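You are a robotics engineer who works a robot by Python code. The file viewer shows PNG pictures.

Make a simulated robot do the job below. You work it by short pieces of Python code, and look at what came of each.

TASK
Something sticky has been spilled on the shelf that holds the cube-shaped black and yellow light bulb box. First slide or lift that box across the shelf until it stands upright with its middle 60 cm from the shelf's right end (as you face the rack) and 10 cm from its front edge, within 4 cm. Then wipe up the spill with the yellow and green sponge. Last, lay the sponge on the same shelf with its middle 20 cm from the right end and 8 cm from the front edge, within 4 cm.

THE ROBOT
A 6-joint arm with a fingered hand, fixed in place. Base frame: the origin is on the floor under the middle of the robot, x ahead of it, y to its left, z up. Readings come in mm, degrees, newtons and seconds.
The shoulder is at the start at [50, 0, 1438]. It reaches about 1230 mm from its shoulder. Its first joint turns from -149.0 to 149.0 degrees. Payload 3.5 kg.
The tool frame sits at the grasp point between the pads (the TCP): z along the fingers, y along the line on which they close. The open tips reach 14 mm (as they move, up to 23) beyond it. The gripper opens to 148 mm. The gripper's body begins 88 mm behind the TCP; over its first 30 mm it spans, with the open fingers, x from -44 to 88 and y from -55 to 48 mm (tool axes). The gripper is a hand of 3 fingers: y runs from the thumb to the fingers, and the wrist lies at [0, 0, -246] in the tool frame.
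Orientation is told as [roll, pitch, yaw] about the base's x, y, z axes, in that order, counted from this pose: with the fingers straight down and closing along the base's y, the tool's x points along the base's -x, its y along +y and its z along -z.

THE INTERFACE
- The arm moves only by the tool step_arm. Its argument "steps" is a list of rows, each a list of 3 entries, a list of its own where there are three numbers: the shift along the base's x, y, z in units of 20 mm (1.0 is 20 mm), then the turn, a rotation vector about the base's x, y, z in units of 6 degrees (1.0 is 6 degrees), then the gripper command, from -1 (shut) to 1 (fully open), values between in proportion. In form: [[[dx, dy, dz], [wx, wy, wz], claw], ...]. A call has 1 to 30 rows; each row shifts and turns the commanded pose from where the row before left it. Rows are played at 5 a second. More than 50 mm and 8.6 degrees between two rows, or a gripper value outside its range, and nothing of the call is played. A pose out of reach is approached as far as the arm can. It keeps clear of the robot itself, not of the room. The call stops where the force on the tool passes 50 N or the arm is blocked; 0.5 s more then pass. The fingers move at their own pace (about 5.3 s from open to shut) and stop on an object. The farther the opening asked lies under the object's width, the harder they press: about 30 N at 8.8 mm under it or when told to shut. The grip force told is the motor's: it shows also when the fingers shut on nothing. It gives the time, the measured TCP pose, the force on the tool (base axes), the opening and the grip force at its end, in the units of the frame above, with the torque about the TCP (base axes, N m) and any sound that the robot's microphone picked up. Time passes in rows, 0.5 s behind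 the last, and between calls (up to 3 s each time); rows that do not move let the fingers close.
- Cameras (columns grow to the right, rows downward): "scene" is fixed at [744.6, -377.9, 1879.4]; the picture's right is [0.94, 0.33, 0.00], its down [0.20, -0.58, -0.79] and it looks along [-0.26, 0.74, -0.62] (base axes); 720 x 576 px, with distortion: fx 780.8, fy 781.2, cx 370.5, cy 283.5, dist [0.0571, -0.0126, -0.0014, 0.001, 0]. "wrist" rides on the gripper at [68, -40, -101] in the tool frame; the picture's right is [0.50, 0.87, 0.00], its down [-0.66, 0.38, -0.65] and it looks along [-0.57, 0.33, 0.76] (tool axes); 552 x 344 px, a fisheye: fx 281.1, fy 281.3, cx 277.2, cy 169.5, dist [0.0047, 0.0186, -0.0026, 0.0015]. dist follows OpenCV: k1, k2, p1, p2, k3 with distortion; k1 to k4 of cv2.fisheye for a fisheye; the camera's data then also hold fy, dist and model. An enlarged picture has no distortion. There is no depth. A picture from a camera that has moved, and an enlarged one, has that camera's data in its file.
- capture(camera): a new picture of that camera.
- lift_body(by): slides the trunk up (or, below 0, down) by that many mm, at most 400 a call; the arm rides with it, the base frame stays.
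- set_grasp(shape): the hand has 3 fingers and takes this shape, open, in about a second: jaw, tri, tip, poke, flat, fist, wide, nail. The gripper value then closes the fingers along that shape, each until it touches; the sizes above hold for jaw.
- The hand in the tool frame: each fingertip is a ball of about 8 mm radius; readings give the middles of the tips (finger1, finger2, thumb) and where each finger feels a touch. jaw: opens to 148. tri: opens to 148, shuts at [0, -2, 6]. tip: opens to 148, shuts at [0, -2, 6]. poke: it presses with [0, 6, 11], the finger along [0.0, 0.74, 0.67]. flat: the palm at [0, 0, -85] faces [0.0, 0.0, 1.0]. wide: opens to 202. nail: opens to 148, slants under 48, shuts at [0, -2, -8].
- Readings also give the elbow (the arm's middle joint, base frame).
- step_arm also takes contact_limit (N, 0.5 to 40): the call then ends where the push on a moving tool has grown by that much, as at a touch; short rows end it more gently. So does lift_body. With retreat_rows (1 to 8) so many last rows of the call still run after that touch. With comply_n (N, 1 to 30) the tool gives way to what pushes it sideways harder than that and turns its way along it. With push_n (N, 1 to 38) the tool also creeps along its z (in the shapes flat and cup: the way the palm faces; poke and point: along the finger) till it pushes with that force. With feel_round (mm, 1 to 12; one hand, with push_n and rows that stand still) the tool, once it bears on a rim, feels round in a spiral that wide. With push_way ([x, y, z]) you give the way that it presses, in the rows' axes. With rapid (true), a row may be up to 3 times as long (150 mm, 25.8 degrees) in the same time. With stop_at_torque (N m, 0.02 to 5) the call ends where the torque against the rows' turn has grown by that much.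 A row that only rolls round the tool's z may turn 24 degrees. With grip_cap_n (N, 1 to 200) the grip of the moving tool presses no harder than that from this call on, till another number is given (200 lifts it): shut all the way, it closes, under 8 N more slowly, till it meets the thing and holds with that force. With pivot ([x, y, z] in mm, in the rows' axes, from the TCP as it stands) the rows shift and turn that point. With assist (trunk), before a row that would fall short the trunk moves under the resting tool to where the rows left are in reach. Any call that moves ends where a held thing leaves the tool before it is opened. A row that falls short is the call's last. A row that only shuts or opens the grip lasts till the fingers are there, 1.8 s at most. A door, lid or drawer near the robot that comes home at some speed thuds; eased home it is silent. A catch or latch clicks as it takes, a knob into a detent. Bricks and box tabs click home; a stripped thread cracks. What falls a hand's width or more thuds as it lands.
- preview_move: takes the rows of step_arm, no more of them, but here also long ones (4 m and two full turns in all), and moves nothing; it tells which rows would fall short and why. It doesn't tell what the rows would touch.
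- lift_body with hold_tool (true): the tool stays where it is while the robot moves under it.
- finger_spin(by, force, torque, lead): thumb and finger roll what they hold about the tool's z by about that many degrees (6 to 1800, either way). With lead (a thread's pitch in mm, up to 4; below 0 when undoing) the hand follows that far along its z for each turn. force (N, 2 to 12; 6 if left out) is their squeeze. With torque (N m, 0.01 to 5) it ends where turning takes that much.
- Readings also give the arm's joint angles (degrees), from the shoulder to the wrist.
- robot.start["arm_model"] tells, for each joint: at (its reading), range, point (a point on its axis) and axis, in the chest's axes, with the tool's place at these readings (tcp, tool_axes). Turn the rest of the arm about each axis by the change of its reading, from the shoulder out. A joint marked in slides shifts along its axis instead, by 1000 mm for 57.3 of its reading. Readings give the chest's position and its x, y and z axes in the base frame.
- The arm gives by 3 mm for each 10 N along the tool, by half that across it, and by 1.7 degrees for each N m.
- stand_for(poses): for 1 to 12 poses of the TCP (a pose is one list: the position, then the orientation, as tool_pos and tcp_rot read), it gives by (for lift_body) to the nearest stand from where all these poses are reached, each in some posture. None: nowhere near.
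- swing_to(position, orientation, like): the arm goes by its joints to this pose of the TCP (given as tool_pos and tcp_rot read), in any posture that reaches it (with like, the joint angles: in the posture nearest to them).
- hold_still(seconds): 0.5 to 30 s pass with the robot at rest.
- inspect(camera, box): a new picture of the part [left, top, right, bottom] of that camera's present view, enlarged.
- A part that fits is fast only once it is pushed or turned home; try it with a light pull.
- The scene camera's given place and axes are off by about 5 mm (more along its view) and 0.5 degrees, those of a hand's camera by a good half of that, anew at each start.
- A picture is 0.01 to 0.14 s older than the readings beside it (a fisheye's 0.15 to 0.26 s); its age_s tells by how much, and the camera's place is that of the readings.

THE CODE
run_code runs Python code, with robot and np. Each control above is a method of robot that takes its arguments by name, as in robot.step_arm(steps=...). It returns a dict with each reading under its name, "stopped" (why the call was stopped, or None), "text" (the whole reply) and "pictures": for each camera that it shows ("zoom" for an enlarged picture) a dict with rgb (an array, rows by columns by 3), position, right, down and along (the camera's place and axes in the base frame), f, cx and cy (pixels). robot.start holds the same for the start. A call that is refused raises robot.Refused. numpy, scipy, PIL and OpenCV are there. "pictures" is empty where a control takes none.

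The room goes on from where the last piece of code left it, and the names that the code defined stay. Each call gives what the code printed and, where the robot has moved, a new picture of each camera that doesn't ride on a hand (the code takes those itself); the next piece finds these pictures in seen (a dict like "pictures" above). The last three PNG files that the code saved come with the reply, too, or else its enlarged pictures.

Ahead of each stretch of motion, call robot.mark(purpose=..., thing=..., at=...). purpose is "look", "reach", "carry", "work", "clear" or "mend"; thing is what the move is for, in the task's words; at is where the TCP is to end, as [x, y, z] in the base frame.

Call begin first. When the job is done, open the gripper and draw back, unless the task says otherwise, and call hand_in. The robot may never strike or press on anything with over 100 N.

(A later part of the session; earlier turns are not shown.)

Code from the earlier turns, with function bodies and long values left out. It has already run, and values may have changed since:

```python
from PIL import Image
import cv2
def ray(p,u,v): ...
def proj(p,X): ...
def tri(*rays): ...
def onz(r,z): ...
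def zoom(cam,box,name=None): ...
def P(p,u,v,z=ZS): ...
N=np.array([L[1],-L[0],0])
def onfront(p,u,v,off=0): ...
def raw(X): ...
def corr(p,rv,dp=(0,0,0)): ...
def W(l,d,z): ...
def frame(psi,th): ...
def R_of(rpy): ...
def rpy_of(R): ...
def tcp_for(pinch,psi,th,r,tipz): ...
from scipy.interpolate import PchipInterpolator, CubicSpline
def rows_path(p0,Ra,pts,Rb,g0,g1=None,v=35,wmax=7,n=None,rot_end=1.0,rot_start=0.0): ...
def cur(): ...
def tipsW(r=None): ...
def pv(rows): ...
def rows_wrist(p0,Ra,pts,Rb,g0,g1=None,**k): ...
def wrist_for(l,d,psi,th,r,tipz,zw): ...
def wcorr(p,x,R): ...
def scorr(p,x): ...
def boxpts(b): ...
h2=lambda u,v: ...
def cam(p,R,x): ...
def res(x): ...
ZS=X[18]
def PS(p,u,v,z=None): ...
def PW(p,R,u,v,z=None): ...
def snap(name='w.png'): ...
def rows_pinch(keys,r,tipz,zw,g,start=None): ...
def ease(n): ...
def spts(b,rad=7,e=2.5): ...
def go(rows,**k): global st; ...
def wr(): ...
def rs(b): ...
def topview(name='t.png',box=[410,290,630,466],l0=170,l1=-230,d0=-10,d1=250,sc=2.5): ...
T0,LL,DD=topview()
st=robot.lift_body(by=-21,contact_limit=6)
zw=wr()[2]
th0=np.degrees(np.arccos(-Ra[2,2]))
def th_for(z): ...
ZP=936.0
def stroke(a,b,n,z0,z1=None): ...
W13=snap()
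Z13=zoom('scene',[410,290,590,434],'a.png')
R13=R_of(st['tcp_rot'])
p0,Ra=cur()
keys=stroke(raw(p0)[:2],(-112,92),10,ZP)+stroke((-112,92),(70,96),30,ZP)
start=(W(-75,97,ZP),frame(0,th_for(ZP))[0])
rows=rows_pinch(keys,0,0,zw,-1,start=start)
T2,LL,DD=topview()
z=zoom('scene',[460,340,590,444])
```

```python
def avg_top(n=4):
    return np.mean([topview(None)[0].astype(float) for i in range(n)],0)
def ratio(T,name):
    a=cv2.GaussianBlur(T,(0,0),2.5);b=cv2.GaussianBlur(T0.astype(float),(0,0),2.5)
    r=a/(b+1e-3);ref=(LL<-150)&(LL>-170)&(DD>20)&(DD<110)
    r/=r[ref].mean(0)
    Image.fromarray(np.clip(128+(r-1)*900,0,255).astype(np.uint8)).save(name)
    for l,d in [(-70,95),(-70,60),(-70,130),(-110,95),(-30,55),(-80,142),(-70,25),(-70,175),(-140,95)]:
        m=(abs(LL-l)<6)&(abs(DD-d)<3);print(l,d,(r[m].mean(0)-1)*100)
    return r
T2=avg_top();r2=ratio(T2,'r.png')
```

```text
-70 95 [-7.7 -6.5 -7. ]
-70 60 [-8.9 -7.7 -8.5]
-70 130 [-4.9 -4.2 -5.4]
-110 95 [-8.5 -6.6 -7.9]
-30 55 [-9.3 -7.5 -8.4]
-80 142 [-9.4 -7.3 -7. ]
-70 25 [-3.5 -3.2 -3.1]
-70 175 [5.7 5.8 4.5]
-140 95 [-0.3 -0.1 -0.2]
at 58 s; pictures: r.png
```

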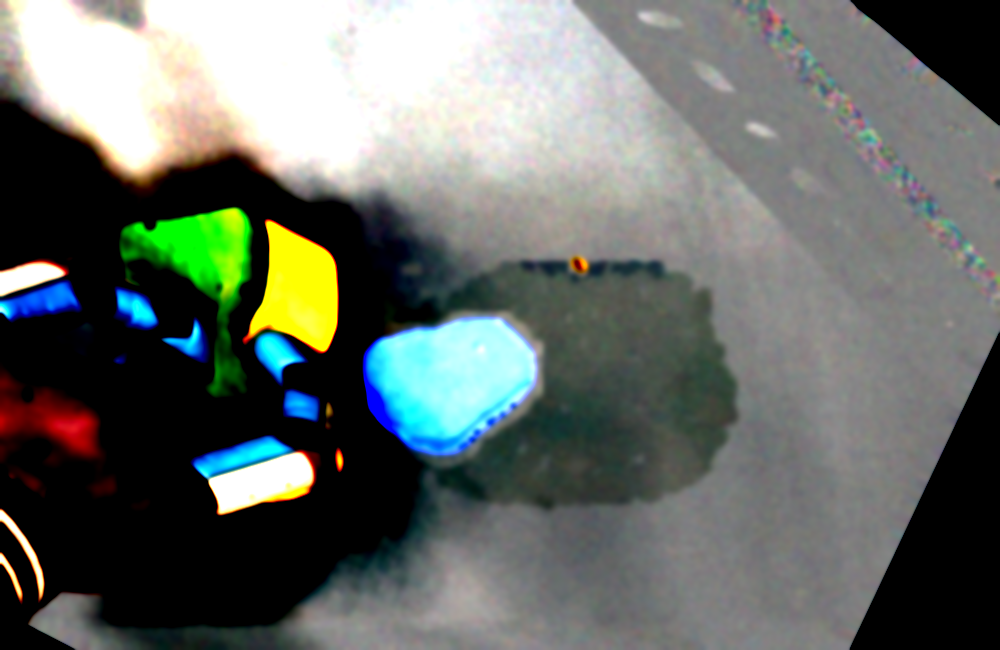

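```python
def loop_keys(pts,speed,z):
    pts=np.array(pts,float);t=np.r_[0,np.cumsum(np.linalg.norm(np.diff(pts,axis=0),axis=1))]
    f=PchipInterpolator(t,pts);n=int(t[-1]/speed*5)+3
    x=np.arange(n)+.5;v=np.minimum(1,np.minimum(x,n-x)/3);u=np.cumsum(v)/v.sum()*t[-1]
    return [(*f(a),0,th_for(z)) for a in u]
def play(keys,start=None):
    rows=rows_pinch(keys,0,0,zw,-1,start=start);go(rows)
ZP=935.5
robot.mark(purpose='work',thing='spill',at=[float(a) for a in W(70,96,ZP)])
k1=loop_keys([raw(cur()[0])[:2],(40,116),(0,120),(-90,120),(-115,114),(-124,98)],45,ZP);print(len(k1))
play(k1);print(st['contact_force'],raw(cur()[0]));W16=snap();st16=st
k2=loop_keys([raw(cur()[0])[:2],(-115,81),(-90,75),(0,75),(40,78),(70,96)],45,ZP)
play(k2);print(st['contact_force'],raw(cur()[0]),[raw(t) for t in tipsW()])
T3=avg_top();r3=ratio(T3,'r.png');Image.fromarray(np.clip(T3*1.7,0,255).astype(np.uint8)).save('t.png')
```

```text
26
[0.3, 3.6, 7.4] [-122.1   99.6  936.5]
[0.9, -3.5, 9.3] [ 65.9  93.6 934.5] [array([ 62.7,  94.3, 928.8]), array([ 37.5,  91.8, 926.5]), array([ 83.9,  90.4, 923.2])]
-70 95 [-3.7 -3.1 -3.3]
-70 60 [-5.8 -5.1 -5.3]
-70 130 [-1.4 -1.  -1.7]
-110 95 [-2.8 -2.7 -2.9]
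-30 55 [-5.6 -4.8 -5. ]
-80 142 [-6.7 -5.2 -6.4]
-70 25 [-3.7 -3.2 -3.2]
-70 175 [6.2 6.3 4.9]
-140 95 [-0.2 -0.1 -0.2]
at 70 s; pictures: scene, w.png, r.png, t.png
```

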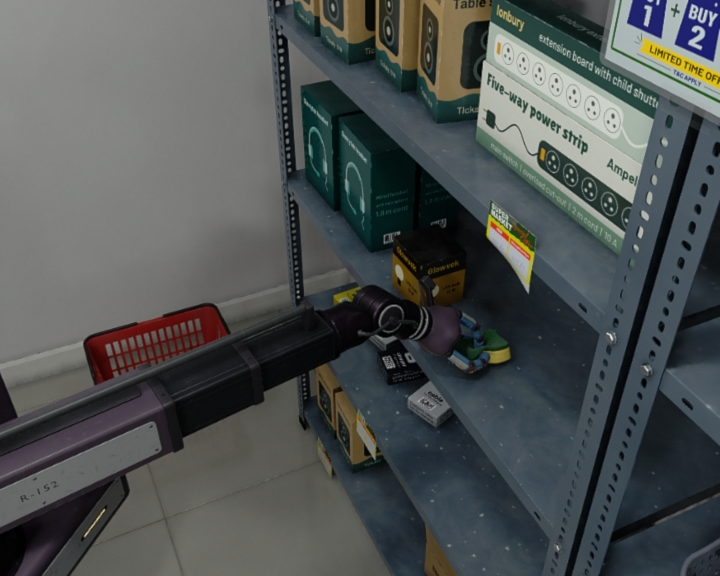

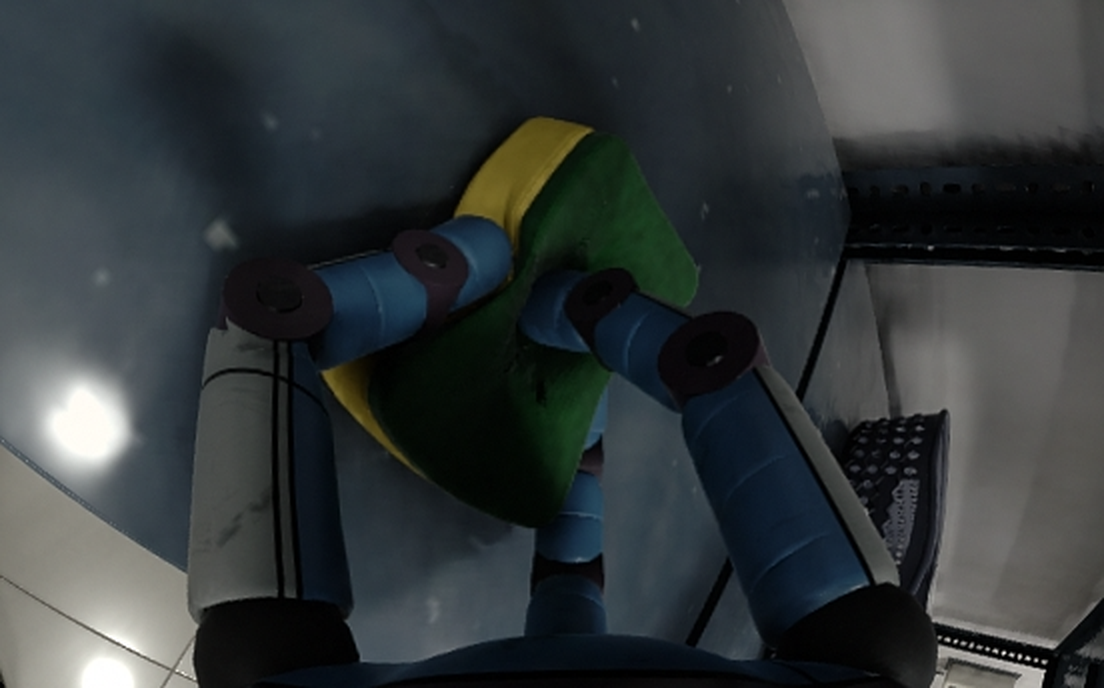

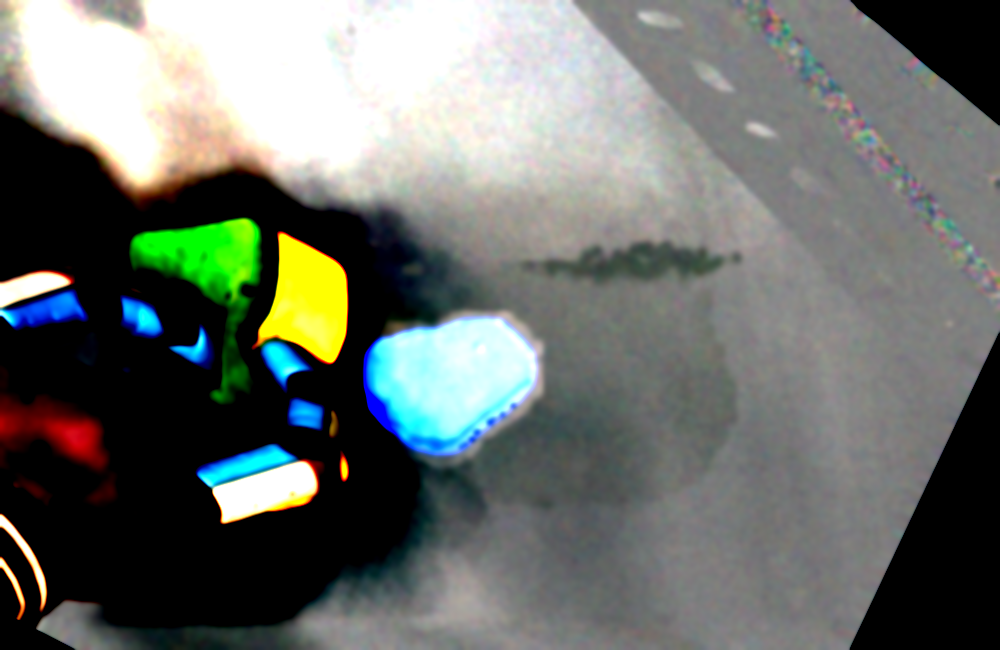

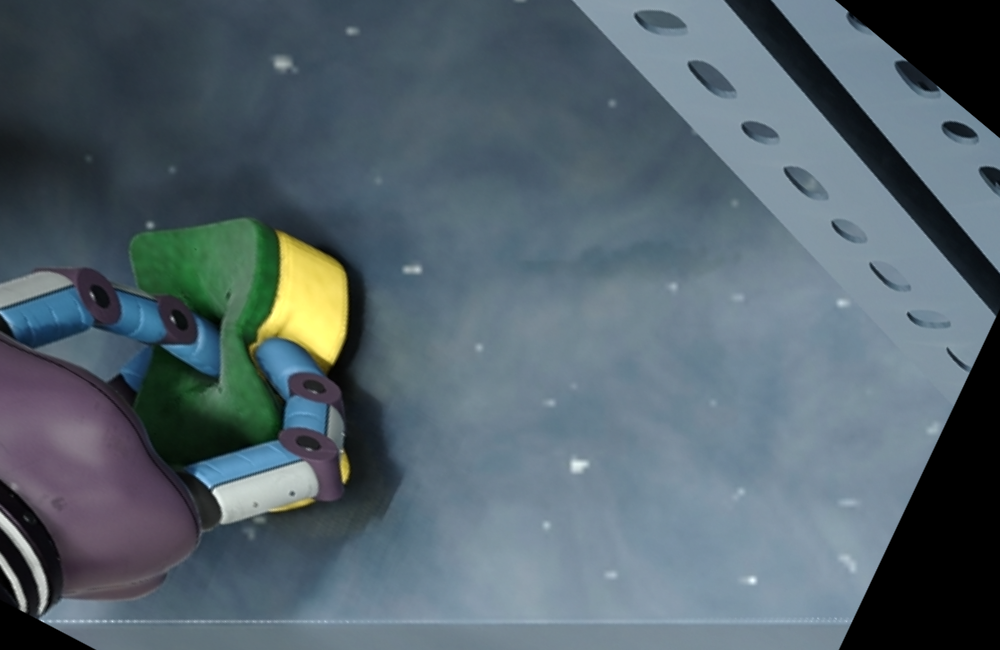

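```python
robot.mark(purpose='work',thing='spill',at=[float(a) for a in W(-140,122,ZP)])
k1=loop_keys([raw(cur()[0])[:2],(30,100),(-10,113),(-50,122),(-140,122)],42,ZP);print(len(k1))
play(k1);print(st['contact_force'],raw(cur()[0]));W17=snap();st17=st
T4=avg_top();Image.fromarray(np.clip(T4*1.7,0,255).astype(np.uint8)).save('t.png')
z=zoom('wrist',[20,0,270,150]);Image.fromarray(np.clip(z['rgb']*2.2,0,255).astype(np.uint8)).save('b.png')
```

```text
27
[-2.3, 3.8, 9.3] [-134.4  120.8  935.9]
at 75 s; pictures: scene, w.png, t.png, b.png
```

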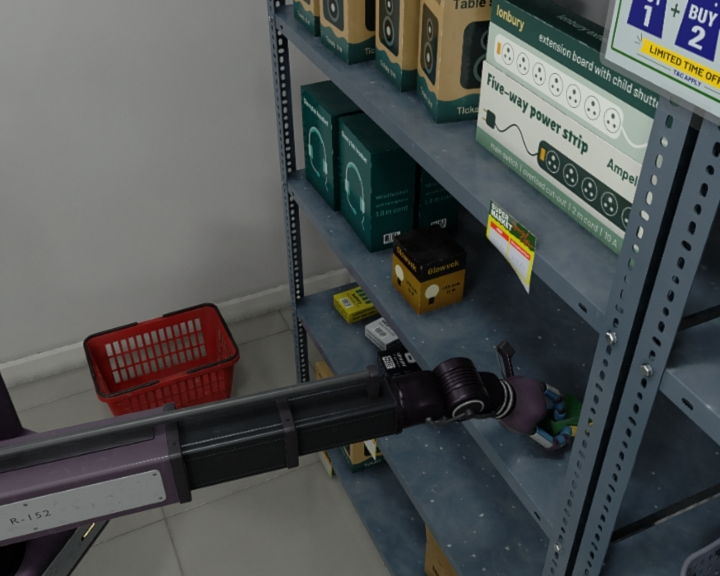

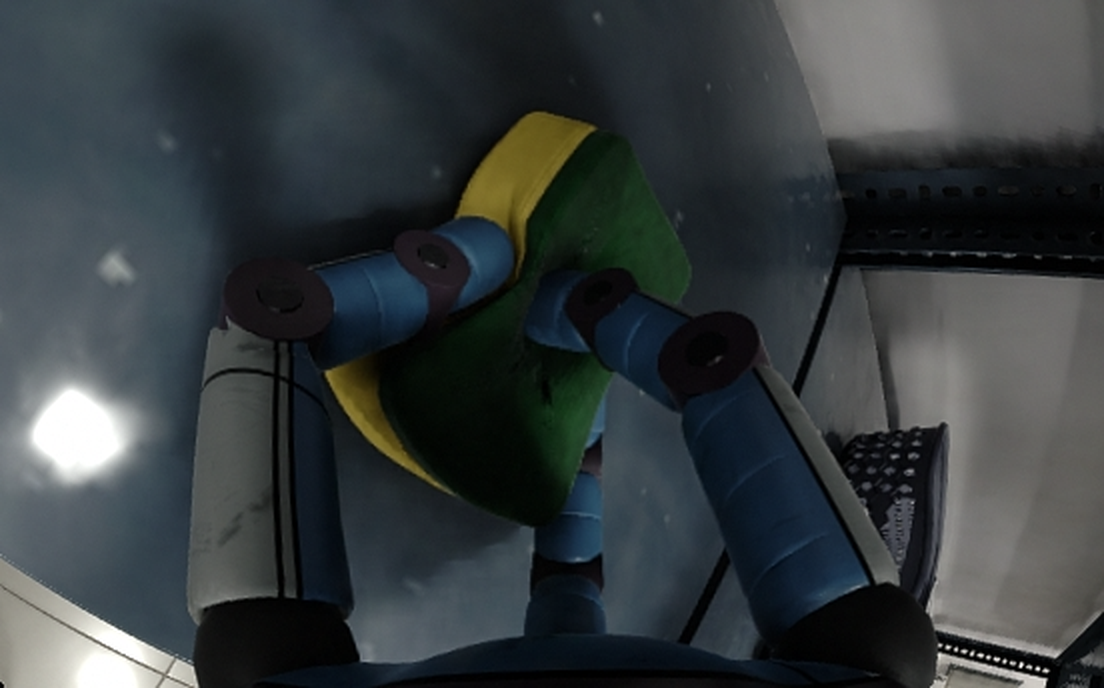

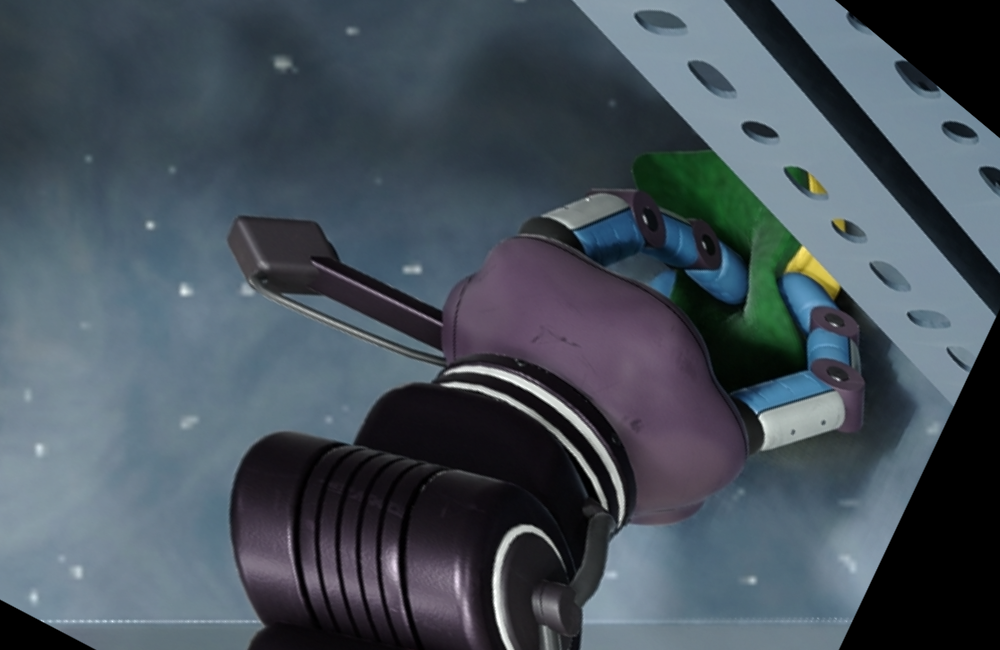

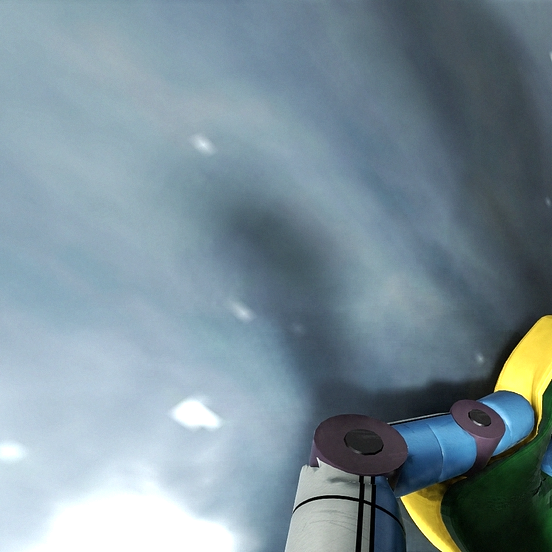

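```python
p00=raw(cur()[0]);zw=wr()[2];print(zw)
tgt=np.array([-129.5,82,944.5])
robot.mark(purpose='carry',thing='sponge',at=[float(a) for a in W(*tgt)])
C=np.array([p00,p00+[0,0,24],tgt+[0,0,16],tgt]);keys=[]
for f in ease(8):
    b=(1-f)**3*C[0]+3*f*(1-f)**2*C[1]+3*f*f*(1-f)*C[2]+f**3*C[3];keys.append((b[0],b[1],0,th_for(b[2])))
play(keys);print(st['contact_force'],raw(cur()[0]))
robot.mark(purpose='clear',thing='sponge',at=st['tool_pos'])
st=robot.step_arm(steps=[[[0,0,0],[0,0,0],0.25]]*2);print(st['text'],[raw(t) for t in tipsW()])
W18=snap();Z18=zoom('scene',[470,340,620,460],'a.png')
```

```text
1079.6880452581067
[1.0, 0.3, 1.3] [-130.9   85.1  943.2]
time: 78.4
tool_pos: [715.0, 526.0, 942.9]
tcp_rot: [37.0, 46.2, -88.9]
contact_force: [0.8, -0.2, 0.5]
mean force: [0.07, 0.14, 0.63]
ft_torque: [-0.02, 0.0, 0.01]
finger_gap: 94.7
grip_force: 0.0
shape: jaw
fingertips: [[47.1, 26.7, 6.1], [-47.3, 27.8, 6.1], [-0.5, -54.6, 5.7]]
joint angles: [-36.3, 0.0, 5.9, 5.9, 12.6, -34.5, 44.8]
elbow: [488.1, 324.5, 1078.3]
joints allow a turn about the tool's z of: [120.0, -210.0]
trunk travel left (down, up): [-594.0, 376.0]
chest position: [-0.6, -0.2, 1078.7]
chest axes: [[1.0, 0.0, 0.0], [0.0, 1.0, -0.0001], [0.0, 0.0001, 1.0]] [array([-130.5,  120.2,  984.6]), array([-178.6,   75.3,  917. ]), array([-83.9,  74.6, 916.6])]
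at 78 s; pictures: scene, w.png, a.png
```

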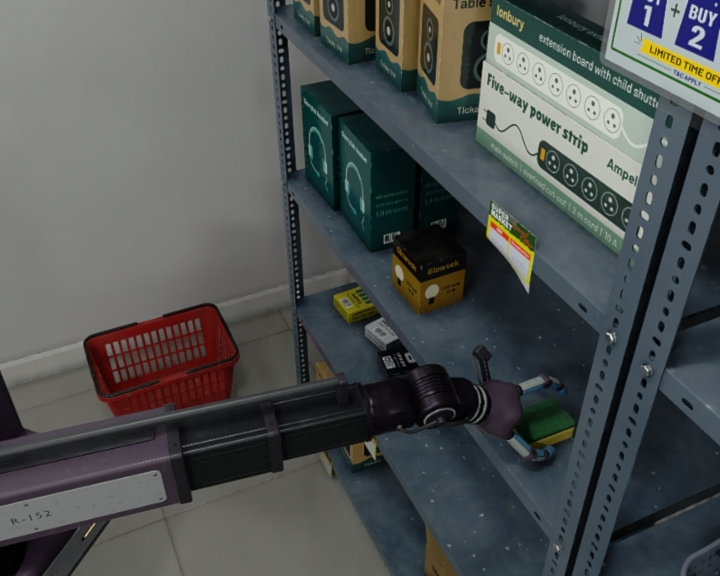

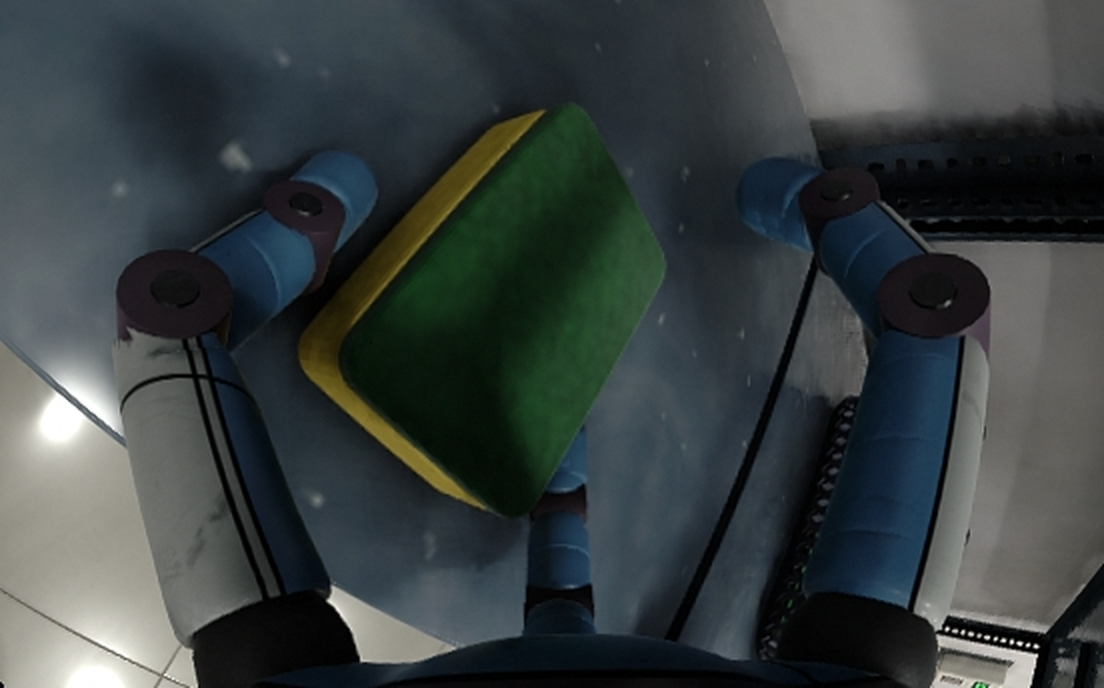

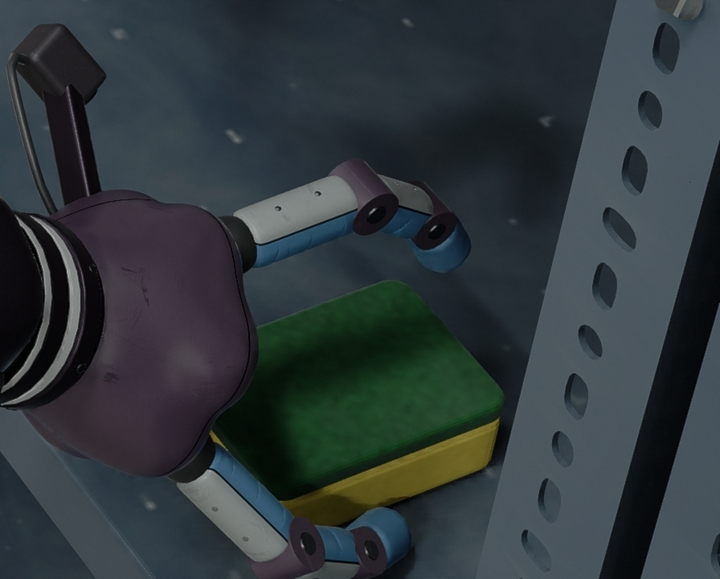

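```python
p0,Ra=cur();w0=wr();Rb=frame(0,63)[0];w1=w0-N*185
robot.mark(purpose='clear',thing='sponge',at=[float(a) for a in w1+246*Rb[:,2]])
rows=rows_wrist(p0,Ra,[w1],Rb,0.25,1.0,n=10,rot_end=.35)
go(rows);print(st['text'],[raw(t) for t in tipsW()])
T5=avg_top();r5=ratio(T5,'r.png');Image.fromarray(np.clip(T5*1.7,0,255).astype(np.uint8)).save('t.png')
Z19=zoom('scene',[340,215,650,463],'a.png')
```

```text
time: 80.9
tool_pos: [593.9, 404.0, 968.2]
tcp_rot: [44.5, 50.3, -83.5]
contact_force: [-0.3, -1.3, -0.3]
ft_torque: [0.02, -0.01, 0.01]
finger_gap: 147.7
grip_force: 0.2
shape: jaw
fingertips: [[71.2, 41.4, 5.4], [-71.9, 40.9, 5.5], [-0.3, -82.4, 6.1]]
joint angles: [-32.9, 0.0, 0.6, 0.6, 21.6, -29.4, 35.2]
elbow: [353.7, 197.1, 1078.9]
joints allow a turn about the tool's z of: [130.0, -200.0]
trunk travel left (down, up): [-594.0, 376.0]
chest position: [-0.3, -0.4, 1080.1]
chest axes: [[1.0, 0.0, 0.0], [0.0, 1.0, -0.0001], [0.0, 0.0001, 1.0]] [array([-132.2,  -44.4, 1039.1]), array([-203.5, -101.1,  928.7]), array([-60.9, -99.9, 928.3])]
-70 95 [-24.1  -8.4  65.8]
-70 60 [-21.9  -6.7  68.5]
-70 130 [-19.   -3.7  73.6]
-110 95 [-60.1  -9.4 -16.5]
-30 55 [-16.7  -1.3  78.6]
-80 142 [-42.2  -8.8  22.2]
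-70 25 [-14.6   0.7  81.3]
-70 175 [-11.7   4.5  87.9]
-140 95 [-58.4 -11.3 -18.1]
at 81 s; pictures: scene, r.png, t.png, a.png
```

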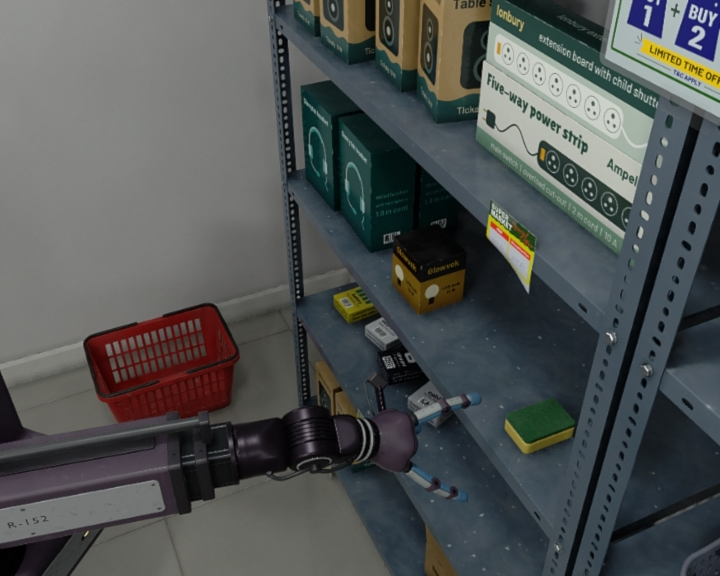

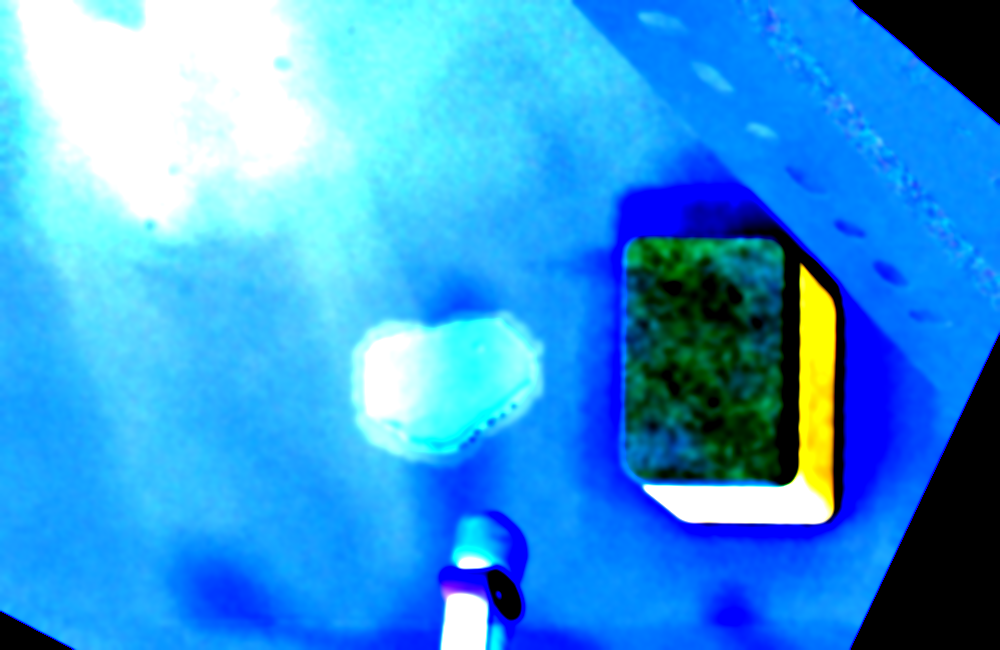

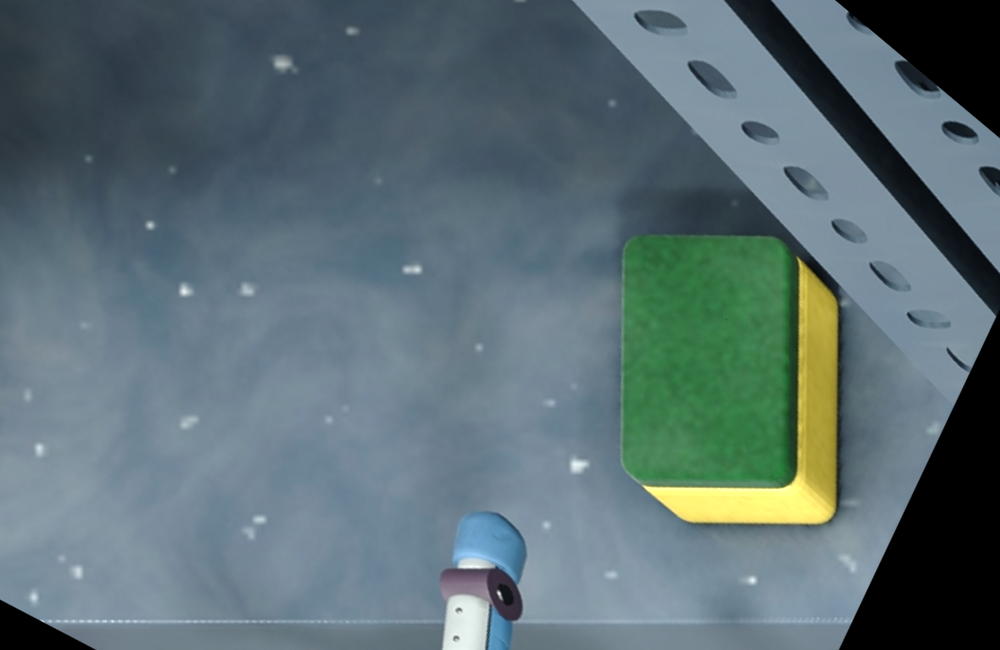

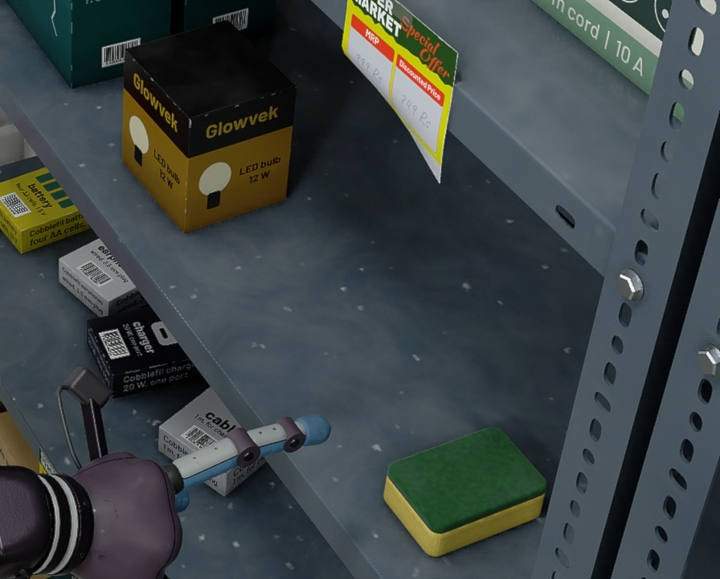

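```python
bc=(PS(Z19,123,162)+PS(Z19,287,198))/2
sc=(PS(Z19,385,464,ZS+32)+PS(Z19,549,485,ZS+32))/2
print('box from right end, front edge',bc[0]+331,bc[1]-1);print('sponge',sc[0]+331,sc[1]-1)
```

```text
box from right end, front edge 597.5133807167524 99.43881292941438
sponge 197.71200251813752 85.69829863594083
at 81 s; pictures: none, as the robot has not moved
```

Request:
hand_in()

```text
Handed in.
```

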